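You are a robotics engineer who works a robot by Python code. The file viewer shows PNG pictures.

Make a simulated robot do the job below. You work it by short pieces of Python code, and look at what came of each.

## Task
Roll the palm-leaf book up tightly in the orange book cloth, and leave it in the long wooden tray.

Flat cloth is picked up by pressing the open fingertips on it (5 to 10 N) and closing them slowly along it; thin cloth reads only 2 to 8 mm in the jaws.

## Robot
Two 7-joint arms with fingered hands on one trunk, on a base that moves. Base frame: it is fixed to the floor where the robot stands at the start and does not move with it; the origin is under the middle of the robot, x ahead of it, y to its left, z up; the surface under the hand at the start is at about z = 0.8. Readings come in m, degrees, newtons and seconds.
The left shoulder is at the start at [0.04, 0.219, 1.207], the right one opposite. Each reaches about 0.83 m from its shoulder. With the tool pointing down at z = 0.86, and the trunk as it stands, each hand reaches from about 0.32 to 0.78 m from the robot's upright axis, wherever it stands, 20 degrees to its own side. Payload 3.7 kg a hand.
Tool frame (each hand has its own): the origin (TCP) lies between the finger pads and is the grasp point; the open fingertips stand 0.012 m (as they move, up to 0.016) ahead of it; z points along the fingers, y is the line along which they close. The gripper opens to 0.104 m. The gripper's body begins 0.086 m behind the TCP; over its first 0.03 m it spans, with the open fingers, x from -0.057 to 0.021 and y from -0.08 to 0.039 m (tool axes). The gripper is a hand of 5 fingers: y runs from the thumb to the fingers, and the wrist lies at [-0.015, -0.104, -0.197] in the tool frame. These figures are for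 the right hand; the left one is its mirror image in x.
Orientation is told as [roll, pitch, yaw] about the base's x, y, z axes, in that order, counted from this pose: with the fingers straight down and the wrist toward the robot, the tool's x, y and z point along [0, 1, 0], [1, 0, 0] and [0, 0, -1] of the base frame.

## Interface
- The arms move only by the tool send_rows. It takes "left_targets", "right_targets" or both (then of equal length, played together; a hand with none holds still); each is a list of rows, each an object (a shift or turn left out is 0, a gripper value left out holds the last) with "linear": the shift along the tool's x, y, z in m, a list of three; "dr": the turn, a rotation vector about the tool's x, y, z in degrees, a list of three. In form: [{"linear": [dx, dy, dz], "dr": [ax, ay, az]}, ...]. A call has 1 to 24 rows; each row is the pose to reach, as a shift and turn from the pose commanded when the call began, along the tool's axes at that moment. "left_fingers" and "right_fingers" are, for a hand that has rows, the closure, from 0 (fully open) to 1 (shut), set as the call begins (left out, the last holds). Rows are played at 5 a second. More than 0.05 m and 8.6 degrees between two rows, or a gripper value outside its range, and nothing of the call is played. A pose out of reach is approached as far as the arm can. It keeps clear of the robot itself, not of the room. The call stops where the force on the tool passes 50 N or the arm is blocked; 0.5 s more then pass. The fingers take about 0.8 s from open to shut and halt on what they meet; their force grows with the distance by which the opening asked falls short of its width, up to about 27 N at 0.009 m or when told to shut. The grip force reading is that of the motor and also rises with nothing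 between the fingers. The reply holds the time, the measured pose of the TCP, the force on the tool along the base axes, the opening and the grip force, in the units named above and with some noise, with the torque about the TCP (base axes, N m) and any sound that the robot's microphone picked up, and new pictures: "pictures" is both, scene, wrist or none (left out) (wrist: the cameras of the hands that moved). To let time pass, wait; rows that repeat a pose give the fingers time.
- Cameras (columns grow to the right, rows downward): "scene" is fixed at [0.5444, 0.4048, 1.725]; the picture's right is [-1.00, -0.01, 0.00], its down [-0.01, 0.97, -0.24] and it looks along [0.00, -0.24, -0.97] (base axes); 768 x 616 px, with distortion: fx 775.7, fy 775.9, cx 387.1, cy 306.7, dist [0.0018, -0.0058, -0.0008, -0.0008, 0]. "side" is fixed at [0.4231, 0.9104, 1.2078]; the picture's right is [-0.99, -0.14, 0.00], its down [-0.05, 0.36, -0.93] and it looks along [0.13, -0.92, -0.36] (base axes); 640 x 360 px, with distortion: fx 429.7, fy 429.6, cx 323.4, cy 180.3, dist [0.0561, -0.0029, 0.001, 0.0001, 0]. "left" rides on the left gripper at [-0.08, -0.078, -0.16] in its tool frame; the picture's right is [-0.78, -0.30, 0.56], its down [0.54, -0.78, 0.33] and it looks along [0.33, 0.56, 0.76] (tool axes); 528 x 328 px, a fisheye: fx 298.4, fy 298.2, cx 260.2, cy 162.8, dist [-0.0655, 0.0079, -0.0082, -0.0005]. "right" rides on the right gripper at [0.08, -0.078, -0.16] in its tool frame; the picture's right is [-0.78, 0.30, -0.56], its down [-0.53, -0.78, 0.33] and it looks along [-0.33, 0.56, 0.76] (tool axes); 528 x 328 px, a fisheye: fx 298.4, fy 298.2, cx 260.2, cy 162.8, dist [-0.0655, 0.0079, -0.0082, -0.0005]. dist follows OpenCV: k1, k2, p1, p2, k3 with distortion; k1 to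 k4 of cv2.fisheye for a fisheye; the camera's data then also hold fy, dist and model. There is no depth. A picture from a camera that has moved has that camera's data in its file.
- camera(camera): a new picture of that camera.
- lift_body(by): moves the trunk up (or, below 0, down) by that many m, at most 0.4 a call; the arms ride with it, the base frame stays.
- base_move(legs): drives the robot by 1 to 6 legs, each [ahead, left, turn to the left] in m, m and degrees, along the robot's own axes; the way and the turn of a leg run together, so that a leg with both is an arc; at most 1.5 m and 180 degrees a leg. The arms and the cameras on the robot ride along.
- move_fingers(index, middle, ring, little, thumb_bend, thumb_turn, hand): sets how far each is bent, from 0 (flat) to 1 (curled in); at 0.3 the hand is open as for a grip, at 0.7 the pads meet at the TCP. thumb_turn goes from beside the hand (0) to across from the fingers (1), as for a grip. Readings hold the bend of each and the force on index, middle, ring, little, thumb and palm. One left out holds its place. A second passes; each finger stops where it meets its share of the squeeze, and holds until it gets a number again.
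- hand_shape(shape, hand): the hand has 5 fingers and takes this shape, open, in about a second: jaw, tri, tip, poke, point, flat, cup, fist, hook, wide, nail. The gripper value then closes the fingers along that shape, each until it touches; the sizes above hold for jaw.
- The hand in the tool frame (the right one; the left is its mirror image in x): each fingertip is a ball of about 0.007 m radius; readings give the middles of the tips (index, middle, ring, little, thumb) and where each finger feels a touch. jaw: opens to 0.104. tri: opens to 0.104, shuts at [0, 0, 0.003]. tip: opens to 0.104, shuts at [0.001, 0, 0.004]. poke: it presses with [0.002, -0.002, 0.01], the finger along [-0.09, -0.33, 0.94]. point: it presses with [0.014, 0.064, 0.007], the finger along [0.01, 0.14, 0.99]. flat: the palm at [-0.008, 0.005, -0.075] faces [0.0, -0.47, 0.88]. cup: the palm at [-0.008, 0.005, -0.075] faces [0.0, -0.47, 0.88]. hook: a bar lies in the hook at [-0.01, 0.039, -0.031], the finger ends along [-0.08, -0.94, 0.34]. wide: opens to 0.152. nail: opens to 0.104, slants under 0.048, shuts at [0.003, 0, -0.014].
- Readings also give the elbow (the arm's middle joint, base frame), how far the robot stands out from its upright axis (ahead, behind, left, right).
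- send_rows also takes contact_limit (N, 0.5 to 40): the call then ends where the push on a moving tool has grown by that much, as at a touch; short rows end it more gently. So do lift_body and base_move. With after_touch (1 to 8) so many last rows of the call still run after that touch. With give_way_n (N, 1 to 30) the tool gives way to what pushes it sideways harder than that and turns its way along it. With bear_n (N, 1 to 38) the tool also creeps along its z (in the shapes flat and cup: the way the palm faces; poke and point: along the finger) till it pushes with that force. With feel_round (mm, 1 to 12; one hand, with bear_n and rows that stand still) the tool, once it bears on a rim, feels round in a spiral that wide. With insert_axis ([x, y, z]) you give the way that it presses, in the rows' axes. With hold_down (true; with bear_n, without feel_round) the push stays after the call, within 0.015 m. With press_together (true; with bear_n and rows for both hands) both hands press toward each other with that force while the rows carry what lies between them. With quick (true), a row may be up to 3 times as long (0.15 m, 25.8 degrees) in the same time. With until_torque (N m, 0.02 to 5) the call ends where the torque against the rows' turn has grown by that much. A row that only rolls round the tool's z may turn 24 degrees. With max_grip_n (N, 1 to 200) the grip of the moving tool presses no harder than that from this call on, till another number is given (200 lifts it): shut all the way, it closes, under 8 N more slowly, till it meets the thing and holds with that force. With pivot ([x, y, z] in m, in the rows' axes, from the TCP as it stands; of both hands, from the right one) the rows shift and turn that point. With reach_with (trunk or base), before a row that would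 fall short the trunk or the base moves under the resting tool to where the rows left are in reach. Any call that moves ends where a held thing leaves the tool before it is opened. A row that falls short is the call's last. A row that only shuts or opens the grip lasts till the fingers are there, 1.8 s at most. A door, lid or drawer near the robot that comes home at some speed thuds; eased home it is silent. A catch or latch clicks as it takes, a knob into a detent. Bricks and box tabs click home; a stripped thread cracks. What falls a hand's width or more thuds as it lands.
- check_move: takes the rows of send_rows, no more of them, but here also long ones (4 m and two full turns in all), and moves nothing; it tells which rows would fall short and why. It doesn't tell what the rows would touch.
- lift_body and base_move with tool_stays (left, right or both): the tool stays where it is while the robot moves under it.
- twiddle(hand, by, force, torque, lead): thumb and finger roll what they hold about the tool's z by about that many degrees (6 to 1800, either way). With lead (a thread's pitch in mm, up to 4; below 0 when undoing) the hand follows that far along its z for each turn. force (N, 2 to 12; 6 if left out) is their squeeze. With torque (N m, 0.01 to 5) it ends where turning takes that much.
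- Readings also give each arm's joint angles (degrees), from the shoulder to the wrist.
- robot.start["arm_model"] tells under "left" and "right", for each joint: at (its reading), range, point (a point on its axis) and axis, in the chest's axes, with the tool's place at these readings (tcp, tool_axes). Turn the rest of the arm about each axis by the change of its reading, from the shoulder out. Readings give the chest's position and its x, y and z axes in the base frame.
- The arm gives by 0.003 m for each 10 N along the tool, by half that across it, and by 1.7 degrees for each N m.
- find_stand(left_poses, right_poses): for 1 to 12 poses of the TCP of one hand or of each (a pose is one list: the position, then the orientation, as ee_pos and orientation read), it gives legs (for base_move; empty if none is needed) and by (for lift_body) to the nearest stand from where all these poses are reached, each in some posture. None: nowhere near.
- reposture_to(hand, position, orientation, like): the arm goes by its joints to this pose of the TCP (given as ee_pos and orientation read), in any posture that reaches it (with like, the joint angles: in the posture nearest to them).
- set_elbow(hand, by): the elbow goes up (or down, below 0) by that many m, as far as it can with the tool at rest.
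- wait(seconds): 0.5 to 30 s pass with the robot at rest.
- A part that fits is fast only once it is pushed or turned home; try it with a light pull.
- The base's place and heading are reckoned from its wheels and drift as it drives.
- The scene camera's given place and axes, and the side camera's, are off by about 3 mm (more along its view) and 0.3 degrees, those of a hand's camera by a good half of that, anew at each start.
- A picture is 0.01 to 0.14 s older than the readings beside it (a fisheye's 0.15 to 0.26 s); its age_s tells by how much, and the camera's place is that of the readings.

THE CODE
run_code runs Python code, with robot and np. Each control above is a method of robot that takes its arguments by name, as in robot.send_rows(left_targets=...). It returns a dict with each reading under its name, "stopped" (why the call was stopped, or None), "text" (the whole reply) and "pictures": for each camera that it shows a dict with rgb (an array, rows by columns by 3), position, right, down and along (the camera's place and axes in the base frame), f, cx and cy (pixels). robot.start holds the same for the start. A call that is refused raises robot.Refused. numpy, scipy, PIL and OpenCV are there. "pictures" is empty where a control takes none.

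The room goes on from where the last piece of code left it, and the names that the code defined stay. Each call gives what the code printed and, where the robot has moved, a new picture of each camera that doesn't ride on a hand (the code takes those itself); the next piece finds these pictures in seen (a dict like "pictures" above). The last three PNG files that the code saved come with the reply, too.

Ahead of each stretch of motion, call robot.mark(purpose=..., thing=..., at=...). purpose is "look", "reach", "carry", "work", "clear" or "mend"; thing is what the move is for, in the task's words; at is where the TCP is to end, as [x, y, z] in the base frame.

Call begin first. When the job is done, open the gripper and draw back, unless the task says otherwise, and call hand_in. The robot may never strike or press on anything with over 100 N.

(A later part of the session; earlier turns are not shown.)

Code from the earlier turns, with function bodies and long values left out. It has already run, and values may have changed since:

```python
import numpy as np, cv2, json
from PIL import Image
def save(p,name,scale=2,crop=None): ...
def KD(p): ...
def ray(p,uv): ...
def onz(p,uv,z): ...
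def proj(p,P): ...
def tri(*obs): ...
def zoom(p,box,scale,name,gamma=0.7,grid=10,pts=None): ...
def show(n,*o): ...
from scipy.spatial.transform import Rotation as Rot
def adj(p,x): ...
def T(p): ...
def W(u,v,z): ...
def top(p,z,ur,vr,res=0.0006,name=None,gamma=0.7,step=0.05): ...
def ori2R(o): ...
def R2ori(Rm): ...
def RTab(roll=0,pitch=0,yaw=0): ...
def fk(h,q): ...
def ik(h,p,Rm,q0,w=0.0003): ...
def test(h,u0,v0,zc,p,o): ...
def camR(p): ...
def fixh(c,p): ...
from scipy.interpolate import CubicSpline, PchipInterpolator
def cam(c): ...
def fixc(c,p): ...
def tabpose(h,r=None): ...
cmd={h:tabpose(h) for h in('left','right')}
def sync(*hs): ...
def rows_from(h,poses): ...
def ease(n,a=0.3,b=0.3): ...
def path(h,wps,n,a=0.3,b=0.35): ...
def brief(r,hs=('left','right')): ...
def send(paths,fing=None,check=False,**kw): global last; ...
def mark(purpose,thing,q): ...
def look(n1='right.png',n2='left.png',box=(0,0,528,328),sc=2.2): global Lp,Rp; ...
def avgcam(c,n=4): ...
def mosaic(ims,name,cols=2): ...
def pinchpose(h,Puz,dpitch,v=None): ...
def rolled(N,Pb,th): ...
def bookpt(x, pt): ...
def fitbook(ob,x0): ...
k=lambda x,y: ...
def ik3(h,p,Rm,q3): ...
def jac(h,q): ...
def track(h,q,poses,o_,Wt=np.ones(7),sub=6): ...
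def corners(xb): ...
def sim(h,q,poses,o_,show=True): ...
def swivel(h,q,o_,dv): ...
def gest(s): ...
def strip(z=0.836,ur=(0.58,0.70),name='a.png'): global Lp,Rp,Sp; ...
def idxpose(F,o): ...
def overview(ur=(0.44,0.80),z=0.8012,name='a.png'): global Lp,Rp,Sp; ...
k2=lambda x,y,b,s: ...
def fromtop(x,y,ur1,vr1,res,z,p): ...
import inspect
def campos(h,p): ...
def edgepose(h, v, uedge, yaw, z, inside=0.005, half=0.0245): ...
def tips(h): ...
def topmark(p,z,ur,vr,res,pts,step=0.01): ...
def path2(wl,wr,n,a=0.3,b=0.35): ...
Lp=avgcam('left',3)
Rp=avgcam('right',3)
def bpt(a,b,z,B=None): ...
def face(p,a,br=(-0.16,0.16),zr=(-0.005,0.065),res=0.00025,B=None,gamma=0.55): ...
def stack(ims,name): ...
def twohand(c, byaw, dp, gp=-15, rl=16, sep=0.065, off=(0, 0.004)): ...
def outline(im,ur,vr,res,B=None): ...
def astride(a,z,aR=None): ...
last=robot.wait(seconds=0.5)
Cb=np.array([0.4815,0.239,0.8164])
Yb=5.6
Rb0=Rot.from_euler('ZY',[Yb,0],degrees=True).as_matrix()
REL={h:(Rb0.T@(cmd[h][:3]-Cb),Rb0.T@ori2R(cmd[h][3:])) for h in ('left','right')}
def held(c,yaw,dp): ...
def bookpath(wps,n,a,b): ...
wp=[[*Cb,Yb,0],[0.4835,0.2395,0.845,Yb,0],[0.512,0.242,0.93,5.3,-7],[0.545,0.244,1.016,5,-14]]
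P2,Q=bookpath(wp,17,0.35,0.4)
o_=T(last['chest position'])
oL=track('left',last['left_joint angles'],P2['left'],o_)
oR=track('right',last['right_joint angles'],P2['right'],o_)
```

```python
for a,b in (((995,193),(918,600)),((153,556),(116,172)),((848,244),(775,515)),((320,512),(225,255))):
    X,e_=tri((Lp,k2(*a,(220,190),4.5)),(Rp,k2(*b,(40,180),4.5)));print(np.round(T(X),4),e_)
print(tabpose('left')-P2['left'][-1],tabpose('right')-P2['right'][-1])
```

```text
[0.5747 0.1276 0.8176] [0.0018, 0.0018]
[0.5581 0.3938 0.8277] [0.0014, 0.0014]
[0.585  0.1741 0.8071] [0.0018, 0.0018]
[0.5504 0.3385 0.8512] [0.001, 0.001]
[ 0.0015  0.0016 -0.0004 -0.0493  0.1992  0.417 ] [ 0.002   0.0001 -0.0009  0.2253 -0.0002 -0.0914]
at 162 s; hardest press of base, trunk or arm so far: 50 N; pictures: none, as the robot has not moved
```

```python
wp=[[0.545,0.244,1.016,5,-14],[0.549,0.2445,1.003,5,-14],[0.572,0.247,0.985,4.8,-13],[0.66,0.255,0.905,4.4,-7],[0.745,0.261,0.835,4,-1],[0.764,0.2625,0.826,4,0]]
P2,Q=bookpath(wp,18,0.2,0.35)
o_=T(last['chest position'])
oL=track('left',last['left_joint angles'],P2['left'],o_);oR=track('right',last['right_joint angles'],P2['right'],o_)
for q,u_,v_ in list(zip(Q,oL,oR))[1::2]: print(np.round(q,3),np.round(u_[0]),np.round(u_[1],3),np.round(v_[0]),np.round(v_[1],3))
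send(P2,check=True)
for pt in (-15,-25,-35):
    for uu in (0.83,0.85):
        pz=np.array([uu,0.165,0.83,0,pt,12]);a_=P2['right'][-1]
        qq,el=track('right',oR[-1][0],[a_*(1-t)+pz*t for t in np.linspace(0.1,1,10)],o_)[-1];print(pt,uu,np.round(qq),np.round(el,3))
print(last['stands out'])
```

```text
[  0.549   0.244   1.004   5.    -14.   ] [ 18.  14.  -7. 139.  18. -99.  31.] [0.268 0.441 0.92 ] [ 43.  14. -51. 123.  13. -94.  63.] [ 0.378 -0.129  0.988]
[  0.579   0.248   0.979   4.758 -12.633] [ 18.  14.  -7. 131.  18. -93.  29.] [0.268 0.441 0.919] [ 43.  14. -51. 116.  14. -87.  62.] [ 0.377 -0.129  0.987]
[  0.611   0.251   0.95    4.602 -10.584] [ 19.  13.  -7. 121.  19. -87.  27.] [0.274 0.439 0.921] [ 43.  13. -51. 107.  15. -80.  60.] [ 0.378 -0.125  0.987]
[ 0.642  0.254  0.921  4.477 -8.277] [ 21.  13.  -8. 111.  19. -82.  24.] [0.286 0.436 0.926] [ 44.  11. -51.  96.  17. -74.  57.] [ 0.383 -0.115  0.99 ]
[ 0.674  0.256  0.892  4.322 -5.969] [ 25.  12.  -9. 100.  20. -77.  22.] [0.303 0.431 0.934] [ 46.   8. -51.  84.  20. -67.  54.] [ 0.391 -0.101  0.996]
[ 0.707  0.258  0.863  4.12  -3.565] [ 29.  11.  -9.  87.  21. -71.  19.] [0.325 0.425 0.945] [ 49.   5. -51.  70.  23. -60.  50.] [ 0.402 -0.08   1.008]
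[ 0.738  0.26   0.839  4.005 -1.444] [ 35.   9. -10.  73.  22. -66.  16.] [0.351 0.418 0.962] [ 53.  -0. -50.  53.  27. -53.  44.] [ 0.416 -0.053  1.027]
[ 0.759  0.262  0.828  4.    -0.271] [ 40.   8. -10.  63.  23. -63.  13.] [0.37  0.412 0.978] [ 58.  -5. -49.  39.  31. -47.  38.] [ 0.427 -0.026  1.048]
[0.764 0.262 0.826 4.    0.   ] [ 41.   8. -10.  61.  23. -62.  13.] [0.375 0.411 0.983] [ 59.  -7. -49.  34.  33. -45.  35.] [ 0.43  -0.017  1.056]
left max step 0.022308271004921415 1.2118348545036441
right max step 0.022083582948853514 1.211867014271531
every row is in reach
left fingertips at the last pose, as now bent (base frame): [[0.658, 0.541, 0.832], [0.652, 0.555, 0.825], [0.645, 0.571, 0.824], [0.638, 0.587, 0.832], [0.601, 0.525, 0.831]]
right fingertips at the last pose, as now bent (base frame): [[0.695, 0.441, 0.829], [0.702, 0.426, 0.825], [0.707, 0.41, 0.821], [0.742, 0.403, 0.831], [0.642, 0.414, 0.83]]
-15 0.83 [ 60.  -7. -57.  28.  17. -32.  36.] [ 0.432 -0.014  1.062]
-15 0.85 [ 53. -47. -56. -68. 141. -11. -97.] [0.324 0.174 1.094]
-25 0.83 [ 53.  -3. -55.  39.  -5. -28.  53.] [ 0.415 -0.037  1.027]
-25 0.85 [ 59.  -9. -56.  22.  -3. -20.  53.] [ 0.426 -0.005  1.055]
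-35 0.83 [ 46.  -4. -47.  41. -35. -21.  70.] [ 0.392 -0.035  0.998]
-35 0.85 [ 51.  -8. -44.  28. -46. -15.  79.] [ 0.407 -0.011  1.022]
[0.506, 0.311, 0.35, 0.348]
at 162 s; hardest press of base, trunk or arm so far: 50 N; pictures: scene, side
```

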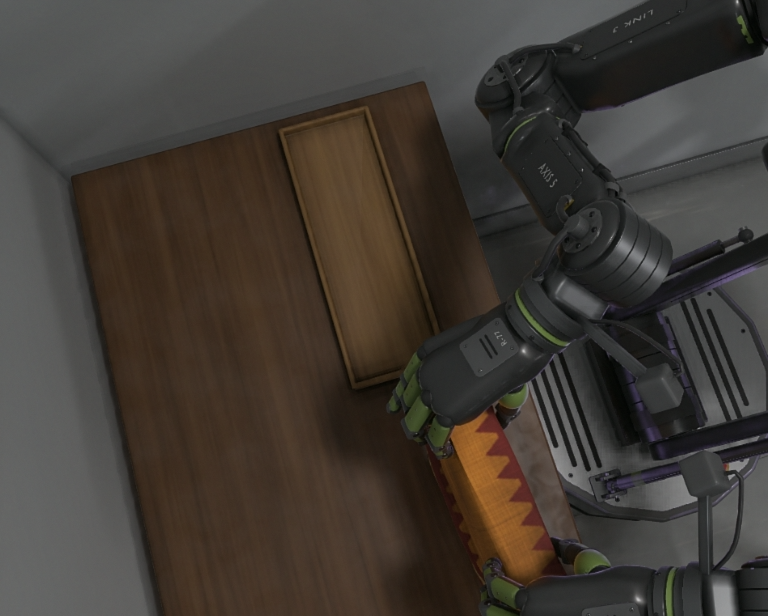

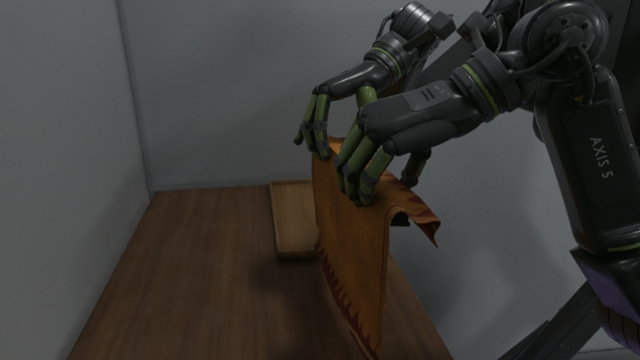

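```python
wp=[[0.545,0.244,1.016,5,-14],[0.547,0.2445,1.003,5,-14],[0.568,0.247,0.985,4.8,-13],[0.653,0.255,0.905,4.4,-7],[0.735,0.261,0.838,4,-1],[0.753,0.2625,0.828,4,0]]
P2,Q=bookpath(wp,19,0.2,0.35)
mark('work','palm-leaf book',P2['left'][-1])
send(P2)
look();Sp=cam('scene');top(Sp,0.8013,(0.52,0.86),(0.05,0.45),0.0004,'a.png',step=0.02,gamma=0.6)
```

```text
t 167.2 stopped None
left pose [  0.7625   0.3222   0.8356 -17.9      0.5      3.9   ] F [-0.9 -1.3 -0.7] w 0.0352 gf 9.0 ff [0.2, 0.2, 0.5, 0.0, 1.8, 0.1] 
   q [38.9, 13.5, -17.1, 66.9, 27.2, -62.1, 19.9] elbow [0.365 0.438 0.978]
right pose [ 0.7718  0.203   0.8357 17.9     0.3     3.7   ] F [ 0.6  1.  -1.5] w 0.0404 gf 9.2 ff [0.6, 0.1, 0.5, 0.0, 0.5, 0.0] 
   q [58.7, -2.2, -58.0, 42.6, 36.4, -46.7, 42.8] elbow [ 0.428 -0.041  1.052]
["left joints allow a turn about the tool's z of: [60.0, -80.0]", "right joints allow a turn about the tool's z of: [30.0, -20.0]", 'hardest press of base, trunk or arm so far: 50 N', 'stops so far: 1']
at 167 s; hardest press of base, trunk or arm so far: 50 N; pictures: scene, side, right.png, left.png, a.png
```

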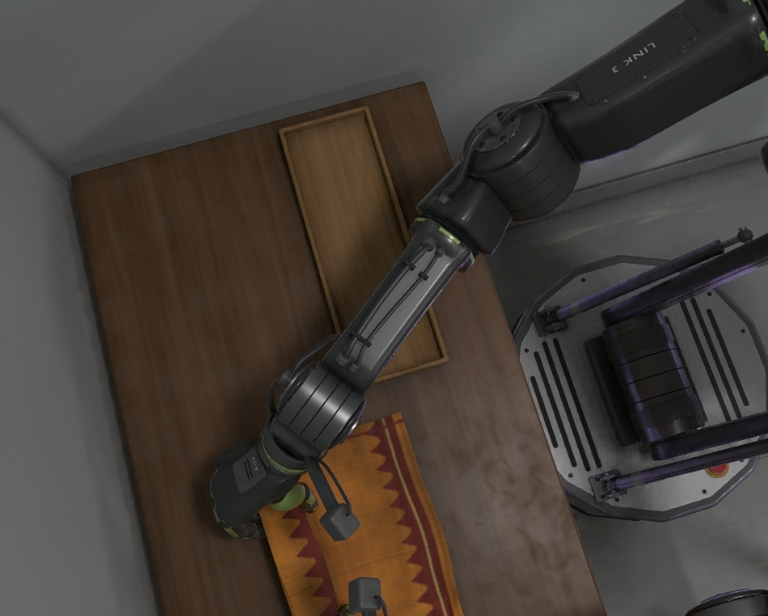

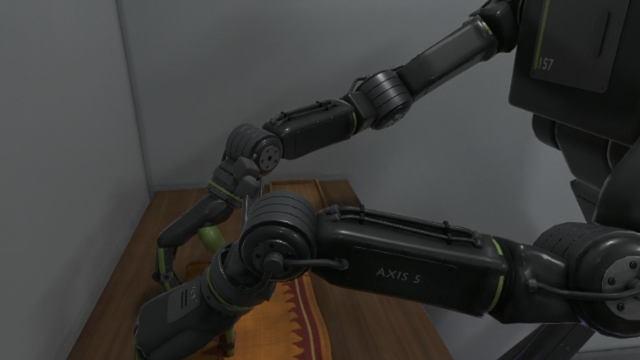

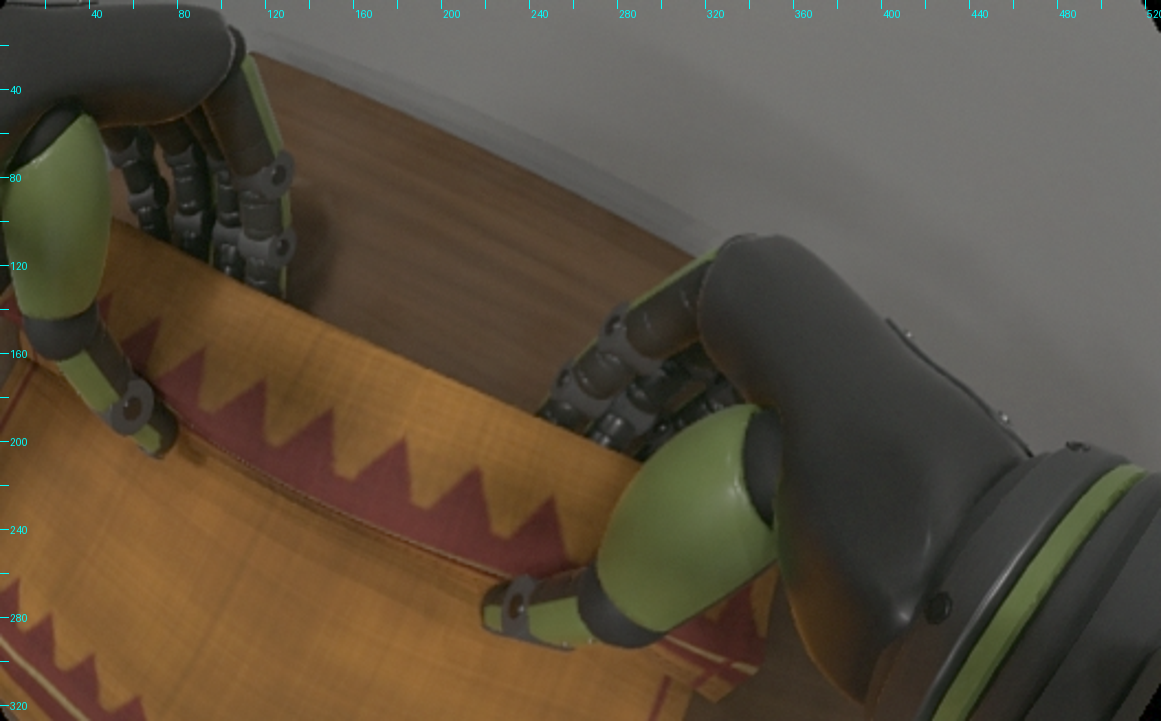

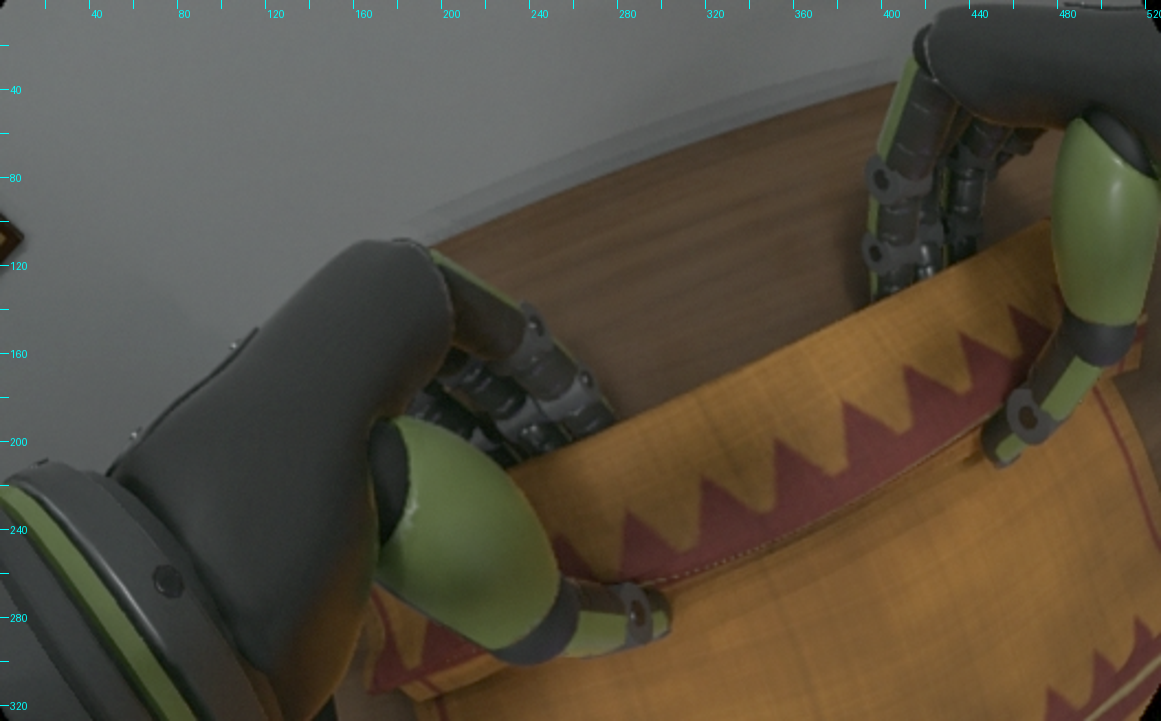

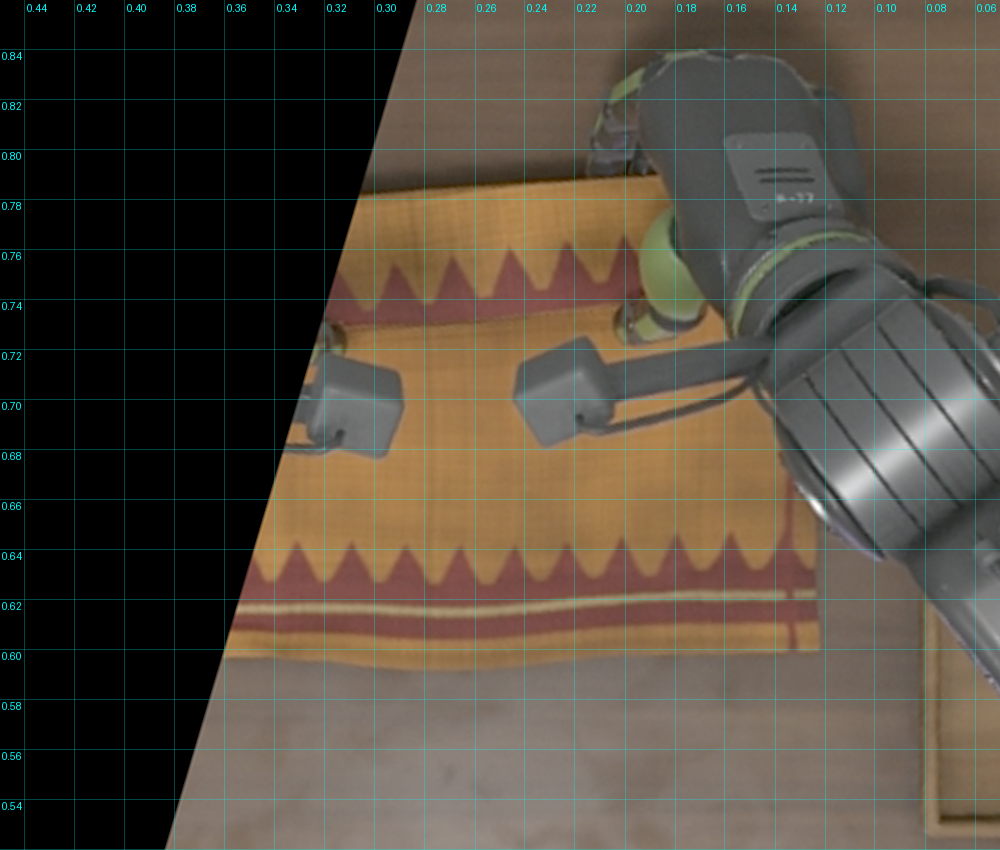

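```python
print(cmd)
fw=np.array([np.cos(np.radians(4)),np.sin(np.radians(4)),0,0,0,0]);up=np.array([0,0,1.,0,0,0])
f_=[0.002,0.005,0.008,0.011,0.0135,0.015];z_=[0.12,0.4,0.7,0.9,1.0,1.0]
send({'left':np.array([cmd['left']+a*fw-0.0108*b*up for a,b in zip(f_,z_)]),'right':np.array([cmd['right']+a*fw-0.0118*b*up for a,b in zip(f_,z_)])})
look();Sp=cam('scene');top(Sp,0.8013,(0.52,0.86),(0.05,0.45),0.0004,'a.png',step=0.02,gamma=0.6)
```

```text
{'left': array([  0.7623,   0.3217,   0.8357, -17.9   ,   0.5   ,   3.4   ]), 'right': array([ 0.772 ,  0.2034,  0.8346, 18.    ,  0.4   ,  3.7   ])}
t 168.7 stopped None
left pose [  0.7785   0.3248   0.8261 -17.9      0.4      3.9   ] F [-1.6 -0.8  0.6] w 0.0353 gf 9.1 ff [0.2, 0.2, 0.4, 0.0, 1.7, 0.0] 
   q [41.7, 12.3, -17.3, 59.5, 28.0, -58.2, 17.2] elbow [0.376 0.432 0.994]
right pose [ 0.7859  0.205   0.8261 18.1     0.4     3.7   ] F [-0.6  1.7  3. ] w 0.0406 gf 9.6 ff [0.7, 0.1, 0.4, 0.0, 0.6, 0.1] 
   q [63.9, -6.7, -66.7, 27.8, 49.2, -38.4, 37.8] elbow [ 0.438 -0.015  1.08 ]
["left joints allow a turn about the tool's z of: [50.0, -70.0]", "right joints allow a turn about the tool's z of: [20.0, -10.0]", 'hardest press of base, trunk or arm so far: 50 N', 'stops so far: 1']
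at 170 s; hardest press of base, trunk or arm so far: 50 N; pictures: scene, side, right.png, left.png, a.png
```

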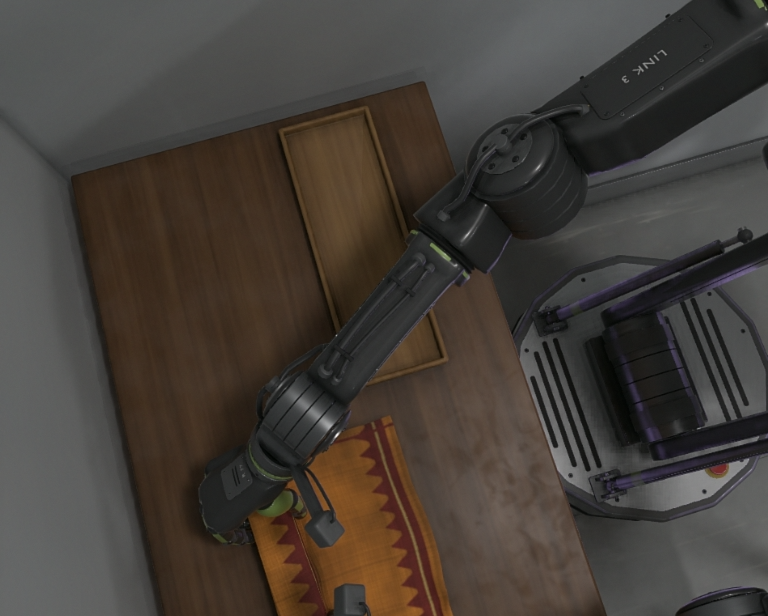

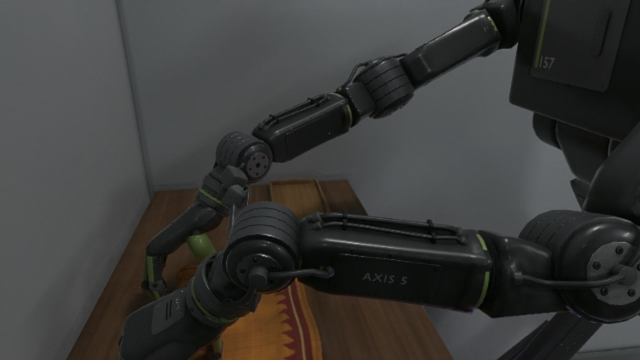

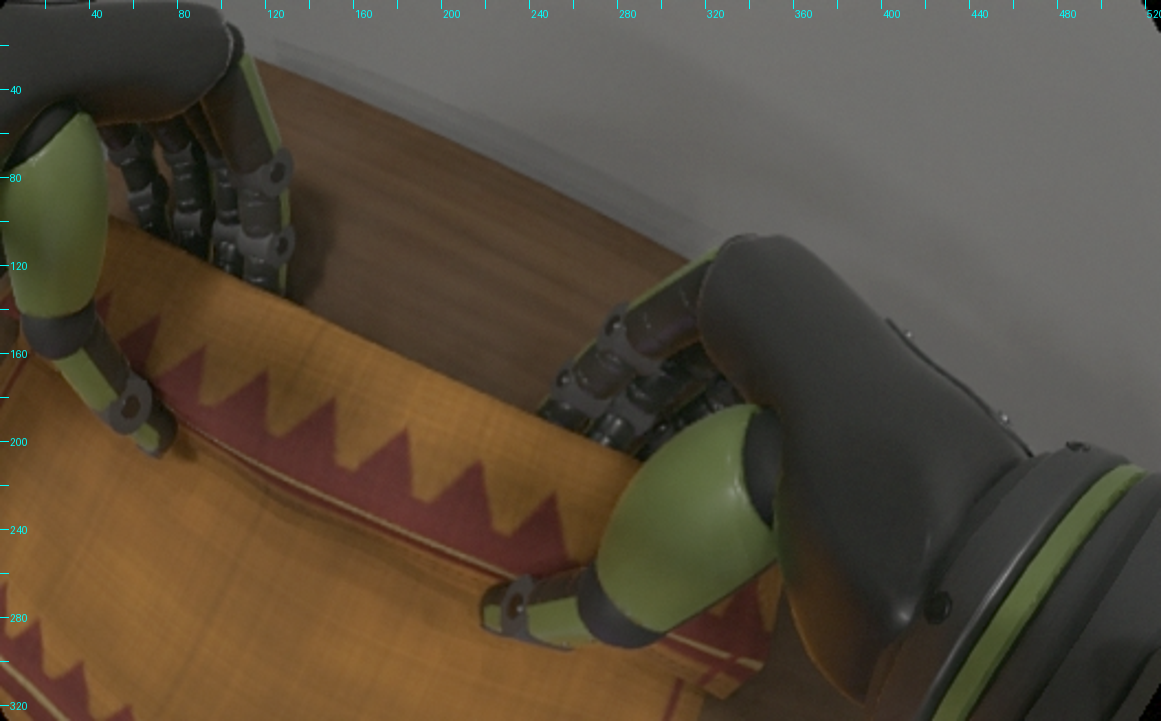

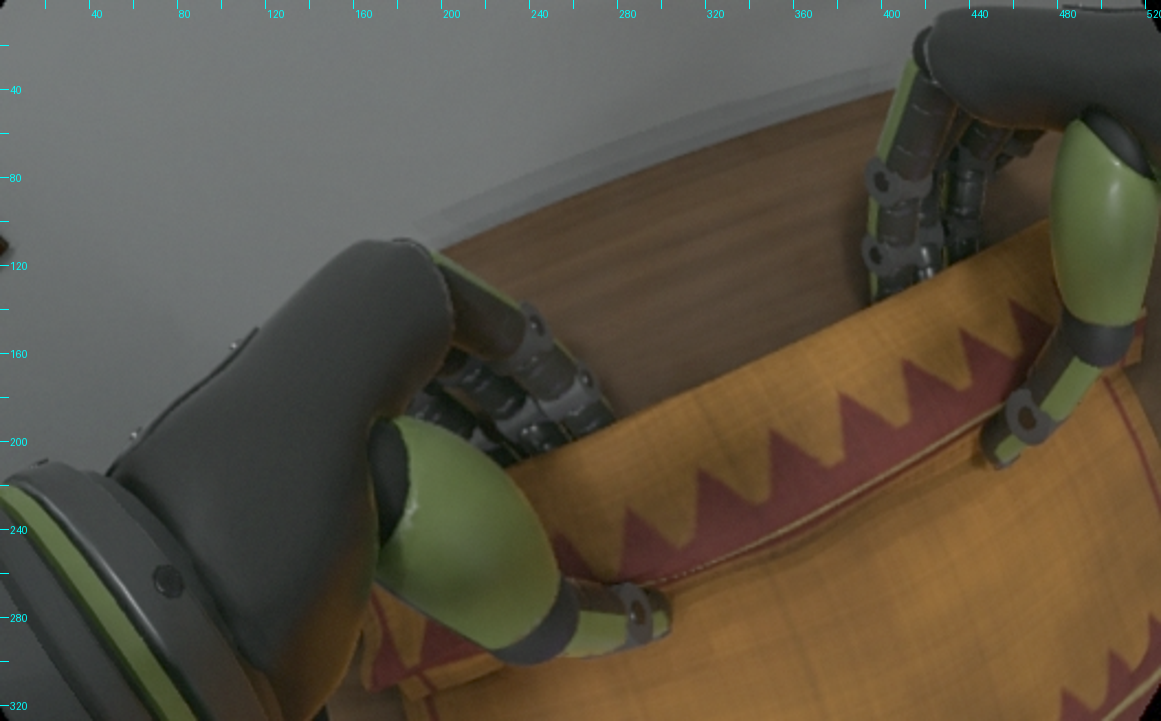

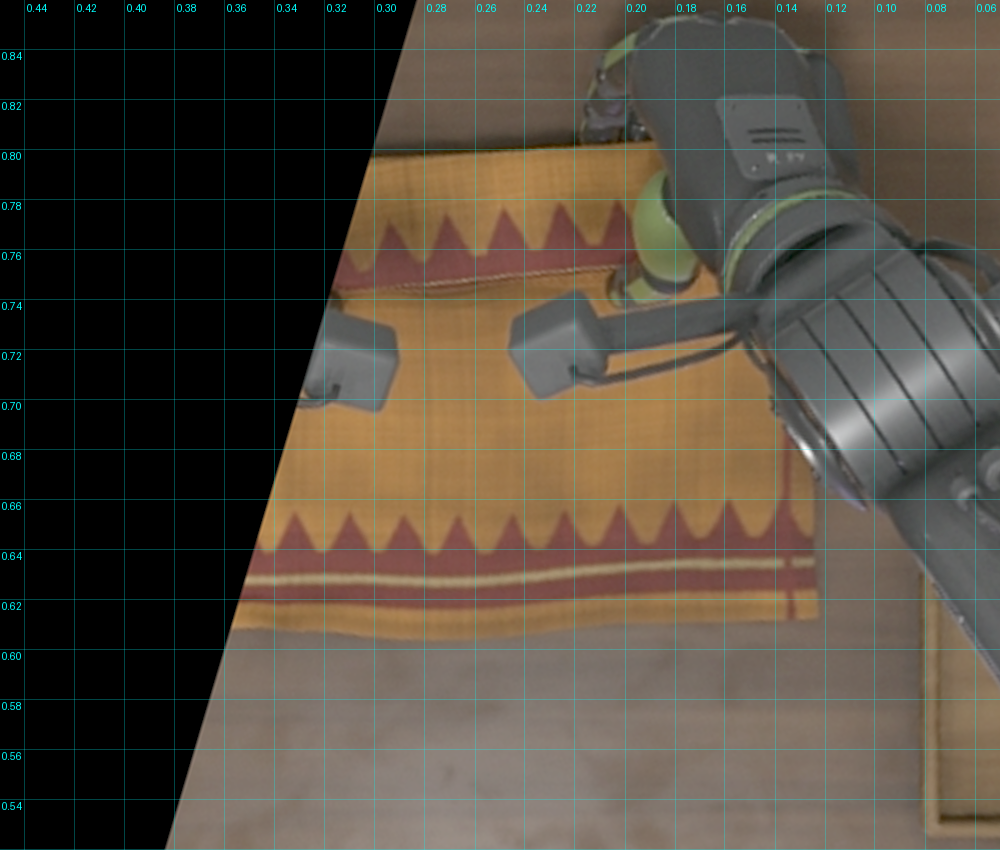

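```python
sync('left','right')
c0={h:cmd[h].copy() for h in cmd}
d=np.array([[0,0,0.0003],[-0.002,0,0.001],[-0.005,0,0.003],[-0.007,0,0.012],[-0.009,0,0.026],[-0.014,0,0.038],[-0.024,0,0.044]])
D=np.c_[d,np.zeros((len(d),3))]
A={h:c0[h]+D for h in c0}
PR=edgepose('right',0.163,0.612,10,0.8175,0.004,0.021);PLf=edgepose('left',0.366,0.609,-5,0.8175,0.004,0.021)
print(PR,PLf,np.linalg.norm(campos('left',PLf)-campos('right',PR)))
for h in c0: cmd[h]=A[h][-1]
B2=path2([[0.70,0.345,0.872,-9,0,0],[0.650,0.362,0.862,-1,0,-4],PLf+[0,0,0.020,0,0,0]],[[0.705,0.185,0.872,9,0,7],[0.655,0.169,0.862,1,0,9.5],PR+[0,0,0.020,0,0,0]],10,0.1,0.45)
for h in c0: cmd[h]=c0[h]
AB={h:np.vstack([A[h],B2[h]]) for h in c0}
o_=T(last['chest position'])
oL=track('left',last['left_joint angles'],AB['left'],o_);oR=track('right',last['right_joint angles'],AB['right'],o_)
for x,y,u_,v_ in zip(AB['left'],AB['right'],oL,oR): print(np.round(x,3),np.round(y,3),round(np.linalg.norm(campos('left',x)-campos('right',y)),3),np.round(u_[1],3),np.round(v_[1],3))
send(AB,check=True)
```

```text
[ 0.6367  0.1666  0.8175  0.      0.     10.    ] [ 0.6339  0.3642  0.8175  0.      0.     -5.    ] 0.05947560723050813
[  0.779   0.325   0.826 -17.9     0.4     3.9  ] [ 0.786  0.205  0.826 18.1    0.4    3.7  ] 0.067 [0.379 0.428 0.995] [ 0.439 -0.016  1.079]
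[  0.777   0.325   0.827 -17.9     0.4     3.9  ] [ 0.784  0.205  0.827 18.1    0.4    3.7  ] 0.067 [0.378 0.429 0.993] [ 0.439 -0.021  1.077]
[  0.774   0.325   0.829 -17.9     0.4     3.9  ] [ 0.781  0.205  0.829 18.1    0.4    3.7  ] 0.067 [0.375 0.43  0.991] [ 0.438 -0.027  1.074]
[  0.772   0.325   0.838 -17.9     0.4     3.9  ] [ 0.779  0.205  0.838 18.1    0.4    3.7  ] 0.067 [0.374 0.432 0.991] [ 0.44  -0.036  1.075]
[  0.77    0.325   0.852 -17.9     0.4     3.9  ] [ 0.777  0.205  0.852 18.1    0.4    3.7  ] 0.067 [0.374 0.435 0.992] [ 0.442 -0.045  1.077]
[  0.765   0.325   0.864 -17.9     0.4     3.9  ] [ 0.772  0.205  0.864 18.1    0.4    3.7  ] 0.067 [0.372 0.438 0.99 ] [ 0.443 -0.055  1.078]
[  0.755   0.325   0.87  -17.9     0.4     3.9  ] [ 0.762  0.205  0.87  18.1    0.4    3.7  ] 0.067 [0.366 0.443 0.985] [ 0.441 -0.068  1.075]
[  0.745   0.328   0.871 -16.33    0.294   3.253] [ 0.752  0.201  0.871 16.48   0.294  4.322] 0.066 [0.359 0.448 0.981] [ 0.44  -0.077  1.072]
[  0.728   0.335   0.872 -13.508   0.127   2.044] [ 0.734  0.195  0.872 13.584  0.127  5.398] 0.064 [0.348 0.457 0.975] [ 0.438 -0.092  1.069]
[  0.71    0.341   0.872 -10.673   0.02    0.774] [ 0.716  0.189  0.872 10.695  0.02   6.423] 0.063 [0.337 0.466 0.97 ] [ 0.435 -0.104  1.067]
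[ 0.693  0.348  0.872 -7.78   0.    -0.565] [0.698 0.182 0.872 7.771 0.    7.396] 0.061 [0.326 0.476 0.966] [ 0.433 -0.114  1.066]
[ 0.675  0.354  0.87  -4.676  0.    -2.008] [0.68  0.176 0.87  4.664 0.    8.332] 0.059 [0.314 0.485 0.962] [ 0.431 -0.122  1.064]
[ 0.658  0.36   0.865 -1.875  0.    -3.427] [0.663 0.171 0.865 1.872 0.    9.182] 0.058 [0.302 0.494 0.958] [ 0.429 -0.128  1.062]
[ 0.644  0.363  0.856 -0.505  0.    -4.418] [0.648 0.168 0.856 0.505 0.    9.722] 0.059 [0.289 0.5   0.954] [ 0.425 -0.133  1.056]
[ 0.637  0.364  0.845 -0.085  0.    -4.821] [0.641 0.167 0.845 0.085 0.    9.925] 0.059 [0.28  0.502 0.951] [ 0.421 -0.134  1.051]
[ 0.635  0.364  0.839 -0.003  0.    -4.971] [0.637 0.167 0.839 0.003 0.    9.989] 0.059 [0.276 0.503 0.949] [ 0.419 -0.135  1.048]
[ 0.634  0.364  0.838  0.     0.    -5.   ] [ 0.637  0.167  0.838  0.     0.    10.   ] 0.059 [0.275 0.503 0.949] [ 0.419 -0.135  1.047]
left max step 0.018891700220688413 3.4238405101898106
right max step 0.0192456067179201 3.2452579939170674
every row is in reach
left fingertips at the last pose, as now bent (base frame): [[0.511, 0.536, 0.832], [0.507, 0.552, 0.831], [0.503, 0.569, 0.835], [0.501, 0.583, 0.848], [0.452, 0.529, 0.833]]
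right fingertips at the last pose, as now bent (base frame): [[0.567, 0.362, 0.83], [0.576, 0.347, 0.83], [0.582, 0.331, 0.832], [0.616, 0.332, 0.847], [0.517, 0.329, 0.831]]
at 170 s; hardest press of base, trunk or arm so far: 50 N; pictures: scene, side
```

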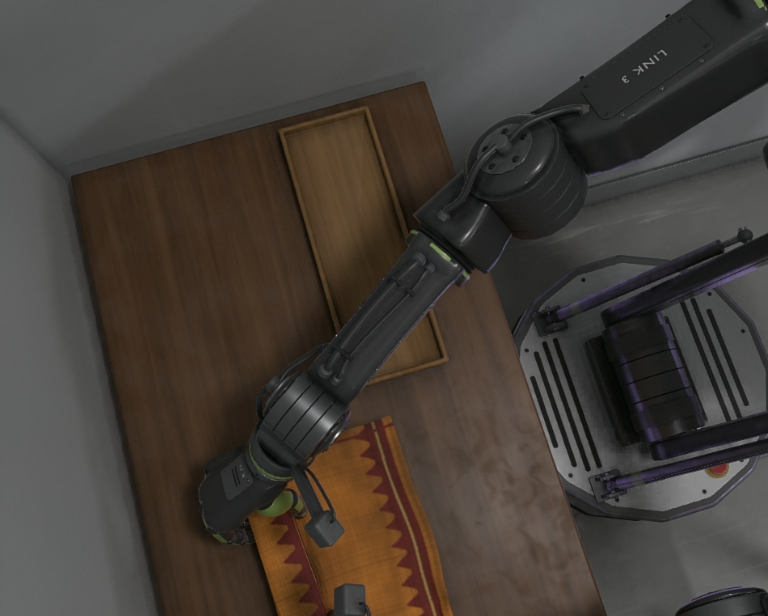

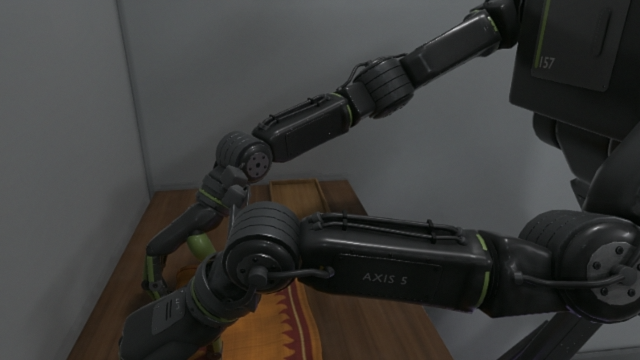

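```python
mark('clear','palm-leaf book',A['left'][-1])
send(A,{'left':0.13,'right':0.13})
look();Sp=cam('scene');top(Sp,0.8013,(0.52,0.86),(0.05,0.45),0.0004,'a.png',step=0.02,gamma=0.6)
o_=T(last['chest position'])
for dv in (-0.03,-0.05,-0.07):
    q=swivel('left',last['left_joint angles'],o_,dv);print(track('left',q,B2['left'],o_)[-1][1])
```

```text
t 173.1 stopped None
left pose [  0.7539   0.3264   0.8679 -17.9      0.6      3.9   ] F [-0.6 -0.1 -0.2] w 0.0898 gf 0.0 ff [0.0, 0.0, 0.1, 0.1, 0.1, 0.0] 
   q [38.8, 15.0, -16.4, 74.1, 27.3, -68.5, 22.1] elbow [0.365 0.442 0.982]
right pose [ 0.7637  0.2053  0.8635 17.9     0.7     3.6   ] F [-1.2  0.6 -0.3] w 0.0924 gf 0.1 ff [0.0, 0.1, 0.0, 0.0, 0.1, 0.1] 
   q [68.4, 3.7, -79.7, 50.7, 50.2, -45.9, 56.3] elbow [ 0.446 -0.072  1.097]
["left joints allow a turn about the tool's z of: [70.0, -90.0]", "right joints allow a turn about the tool's z of: [40.0, -20.0]", 'hardest press of base, trunk or arm so far: 50 N', 'stops so far: 1']
  swivel left [ 37.   9.  -7.  74.  21. -71.  16.] [0.361 0.416 0.972]
[0.2683 0.4625 0.9275]
  swivel left [ 37.   5.  -1.  74.  17. -73.  11.] [0.361 0.395 0.969]
[0.2656 0.4341 0.9186]
  swivel left [ 37.   1.   4.  74.  13. -74.   7.] [0.362 0.376 0.969]
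[0.2646 0.4061 0.9133]
at 173 s; hardest press of base, trunk or arm so far: 50 N; pictures: scene, side, right.png, left.png, a.png
```

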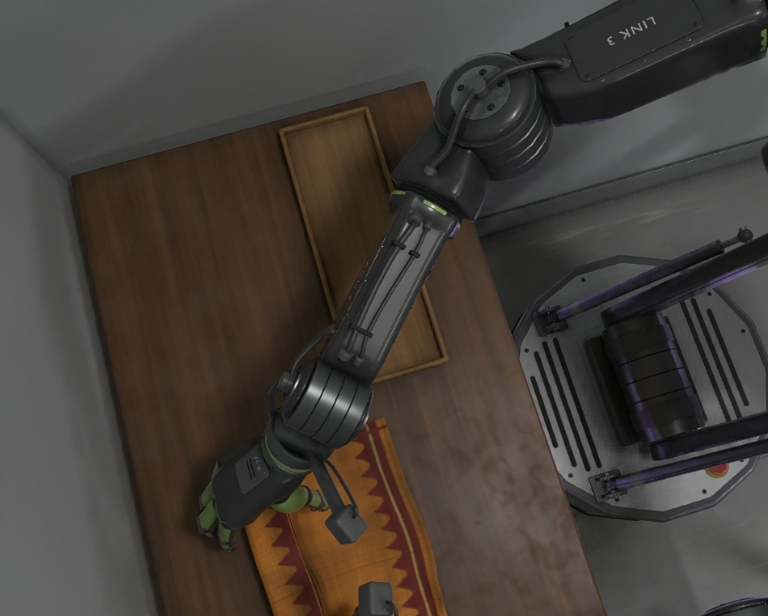

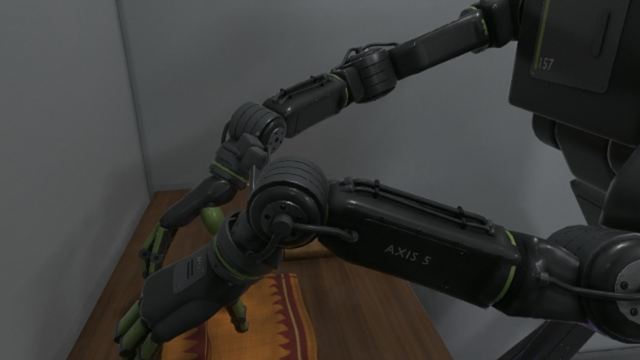

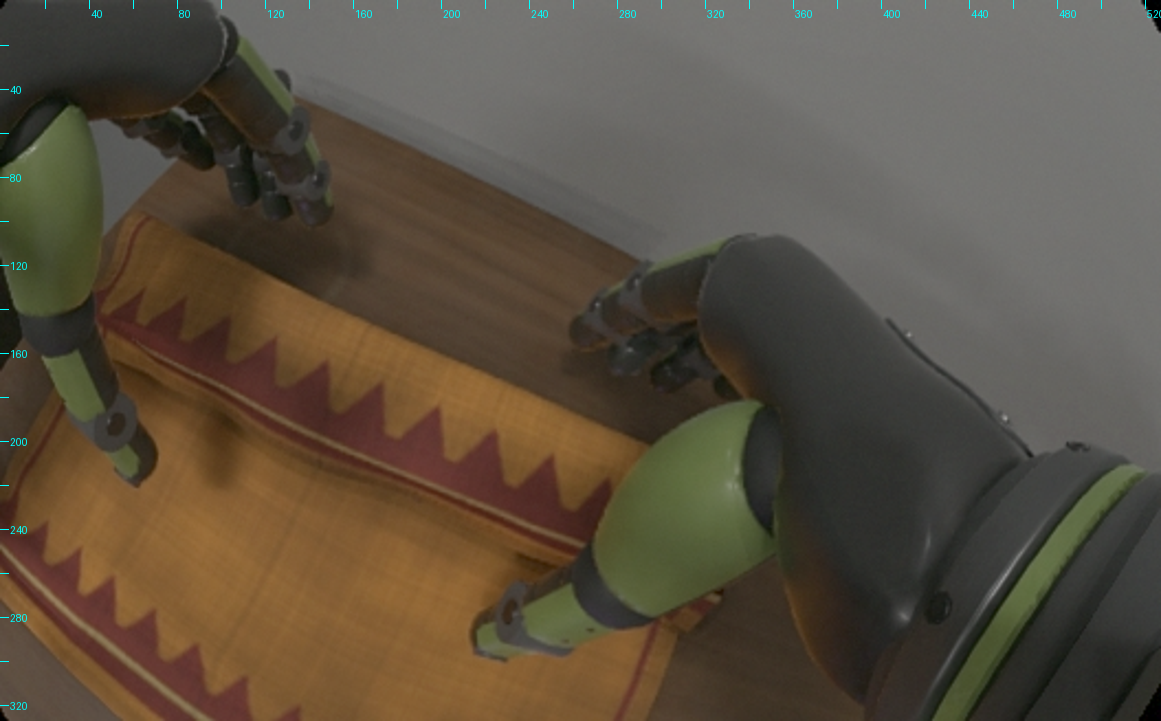

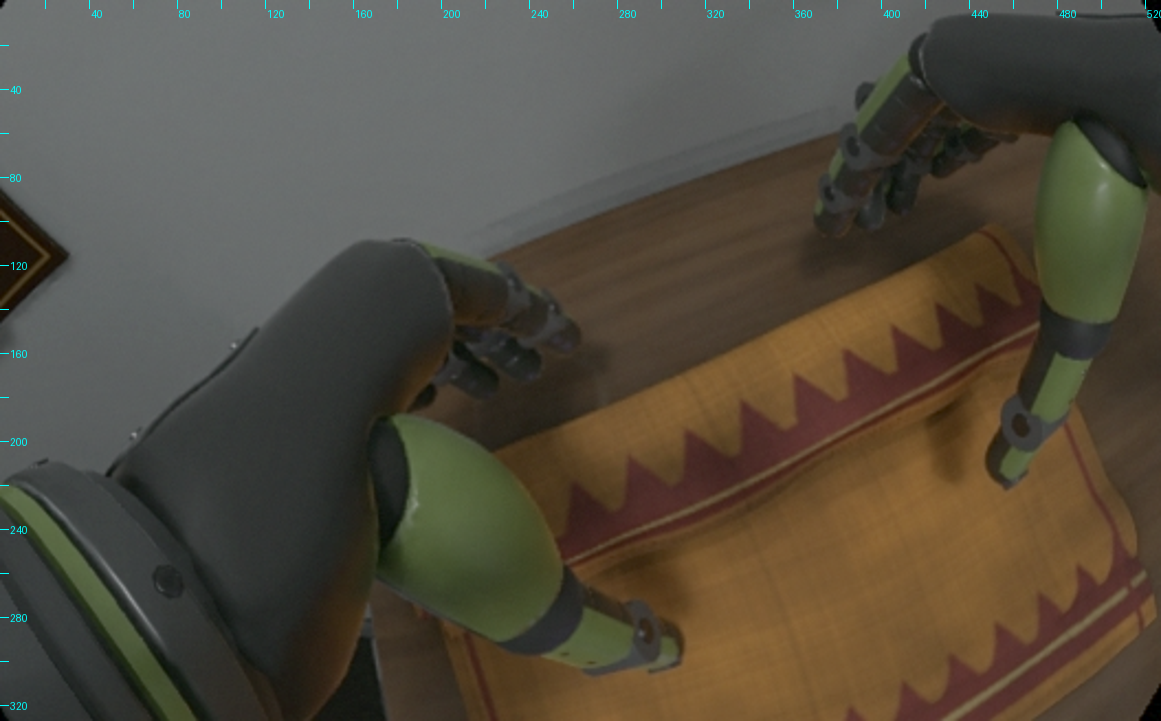

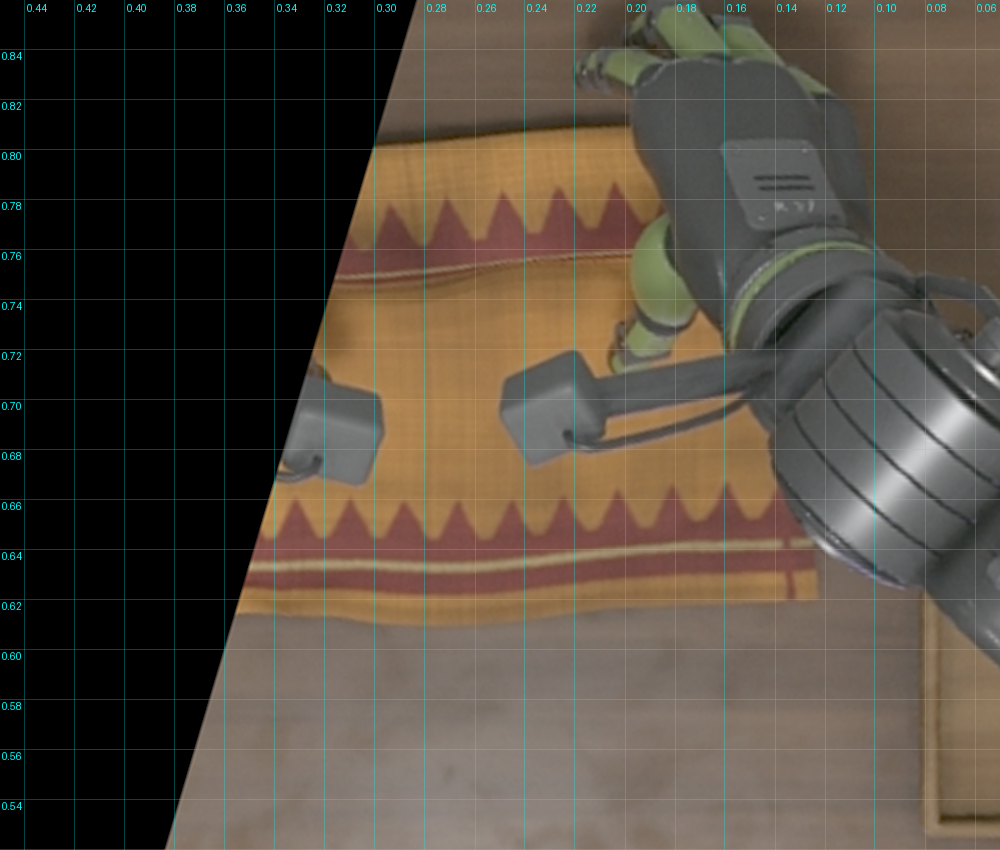

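```python
PR=edgepose('right',0.163,0.619,10,0.8175,0.004,0.021);PLf=edgepose('left',0.366,0.6145,-5,0.8175,0.004,0.021)
B2=path2([[0.70,0.347,0.871,-8,0,-0.5],[0.656,0.362,0.860,-1,0,-4],PLf+[0,0,0.016,0,0,0]],[[0.705,0.184,0.869,8,0,7.5],[0.661,0.169,0.860,1,0,9.5],PR+[0,0,0.016,0,0,0]],11,0.3,0.45)
print([round(np.linalg.norm(campos('left',x)-campos('right',y)),3) for x,y in zip(B2['left'],B2['right'])])
print(track('right',last['right_joint angles'],B2['right'],o_)[-1])
for dv in (0.015,0.03,0.05):
    q=swivel('right',last['right_joint angles'],o_,dv);print(track('right',q,B2['right'],o_)[-1])
```

```text
[np.float64(0.066), np.float64(0.065), np.float64(0.063), np.float64(0.061), np.float64(0.06), np.float64(0.059), np.float64(0.058), np.float64(0.059), np.float64(0.059), np.float64(0.059), np.float64(0.059)]
(array([ 65.975 ,  15.6461, -90.7481,  85.9887,  31.8716, -66.7814,  72.2401]), array([ 0.4378, -0.1354,  1.0812]))
  swivel right [ 60.   1. -59.  51.  37. -53.  47.] [ 0.434 -0.055  1.058]
(array([ 51.5183,  13.3409, -70.6426,  85.99  ,  21.3879, -73.6802,  57.7091]), array([ 0.4032, -0.1238,  1.0183]))
  swivel right [ 56.  -3. -48.  51.  29. -56.  41.] [ 0.423 -0.04   1.041]
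(array([ 43.6731,   9.7433, -59.2707,  85.9907,  14.5339, -76.5095,  48.6994]), array([ 0.3794, -0.1056,  0.9868]))
  swivel right [ 52.  -7. -36.  51.  20. -58.  34.] [ 0.411 -0.02   1.028]
(array([ 36.143 ,   4.1888, -47.5972,  85.9915,   6.6642, -78.3628,  38.5855]), array([ 0.3522, -0.0772,  0.9596]))
at 173 s; hardest press of base, trunk or arm so far: 50 N; pictures: none, as the robot has not moved
```

```python
mark('reach','orange book cloth',PLf)
last=robot.set_elbow(hand='left',by=-0.013)
last=robot.set_elbow(hand='right',by=-0.06);brief(last,['left','right'])
send(B2,{'left':0.74,'right':0.74})
look()
i1=topmark(Lp,0.8013,(0.58,0.70),(0.31,0.43),0.0002,tips('left'));i2=topmark(Rp,0.8013,(0.58,0.70),(0.10,0.22),0.0002,tips('right'))
im=Image.new('RGB',(1210,600));im.paste(i1,(0,0));im.paste(i2,(610,0));im.save('a.png')
print(tips('left'),tips('right'))
```

```text
t 175.3 stopped None
left pose [  0.7542   0.3251   0.8692 -18.1      0.6      3.9   ] F [-0.9 -0.   0. ] w 0.0898 gf 0.0 ff [0.1, 0.0, 0.0, 0.0, 0.0, 0.0] 
   q [37.6, 8.9, -7.4, 73.8, 21.3, -71.1, 15.6] elbow [0.362 0.413 0.973]
right pose [ 0.7634  0.2064  0.8651 18.      0.8     3.7   ] F [0.1 0.3 0.2] w 0.0924 gf 0.1 ff [0.0, 0.0, 0.0, 0.1, 0.1, 0.0] 
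   q [54.2, -4.1, -43.1, 50.6, 25.5, -56.7, 38.6] elbow [ 0.418 -0.033  1.036]
['hardest press of base, trunk or arm so far: 50 N', 'stops so far: 1']
t 178.6 stopped None
left pose [ 0.6392  0.3633  0.8316  0.     -0.2    -5.2   ] F [-0.8 -0.4  0.1] w 0.0279 gf 0.0 ff [0.1, 0.0, 0.1, 0.1, 0.1, 0.0] 
   q [18.9, 20.6, -15.4, 101.1, 16.7, -76.7, 14.4] elbow [0.27  0.475 0.933]
right pose [0.6457 0.166  0.8306 0.1    0.3    9.8   ] F [ 0.4 -0.2  0.4] w 0.0281 gf 0.2 ff [0.0, 0.0, 0.1, 0.0, 0.0, 0.1] 
   q [42.6, 8.6, -57.7, 85.2, 13.6, -76.1, 47.1] elbow [ 0.369 -0.101  0.983]
["left joints allow a turn about the tool's z of: [150.0, -170.0]", "right joints allow a turn about the tool's z of: [70.0, -110.0]", 'hardest press of base, trunk or arm so far: 50 N', 'stops so far: 1']
[[0.658  0.3559 0.828 ]
 [0.6618 0.3726 0.8274]
 [0.6627 0.3886 0.8318]
 [0.6655 0.404  0.8439]
 [0.6179 0.3656 0.8285]] [[0.6654 0.175  0.8266]
 [0.6677 0.1588 0.8269]
 [0.6712 0.1423 0.8301]
 [0.6757 0.1272 0.8425]
 [0.6252 0.162  0.8275]]
at 179 s; hardest press of base, trunk or arm so far: 50 N; pictures: scene, side, right.png, left.png, a.png
```

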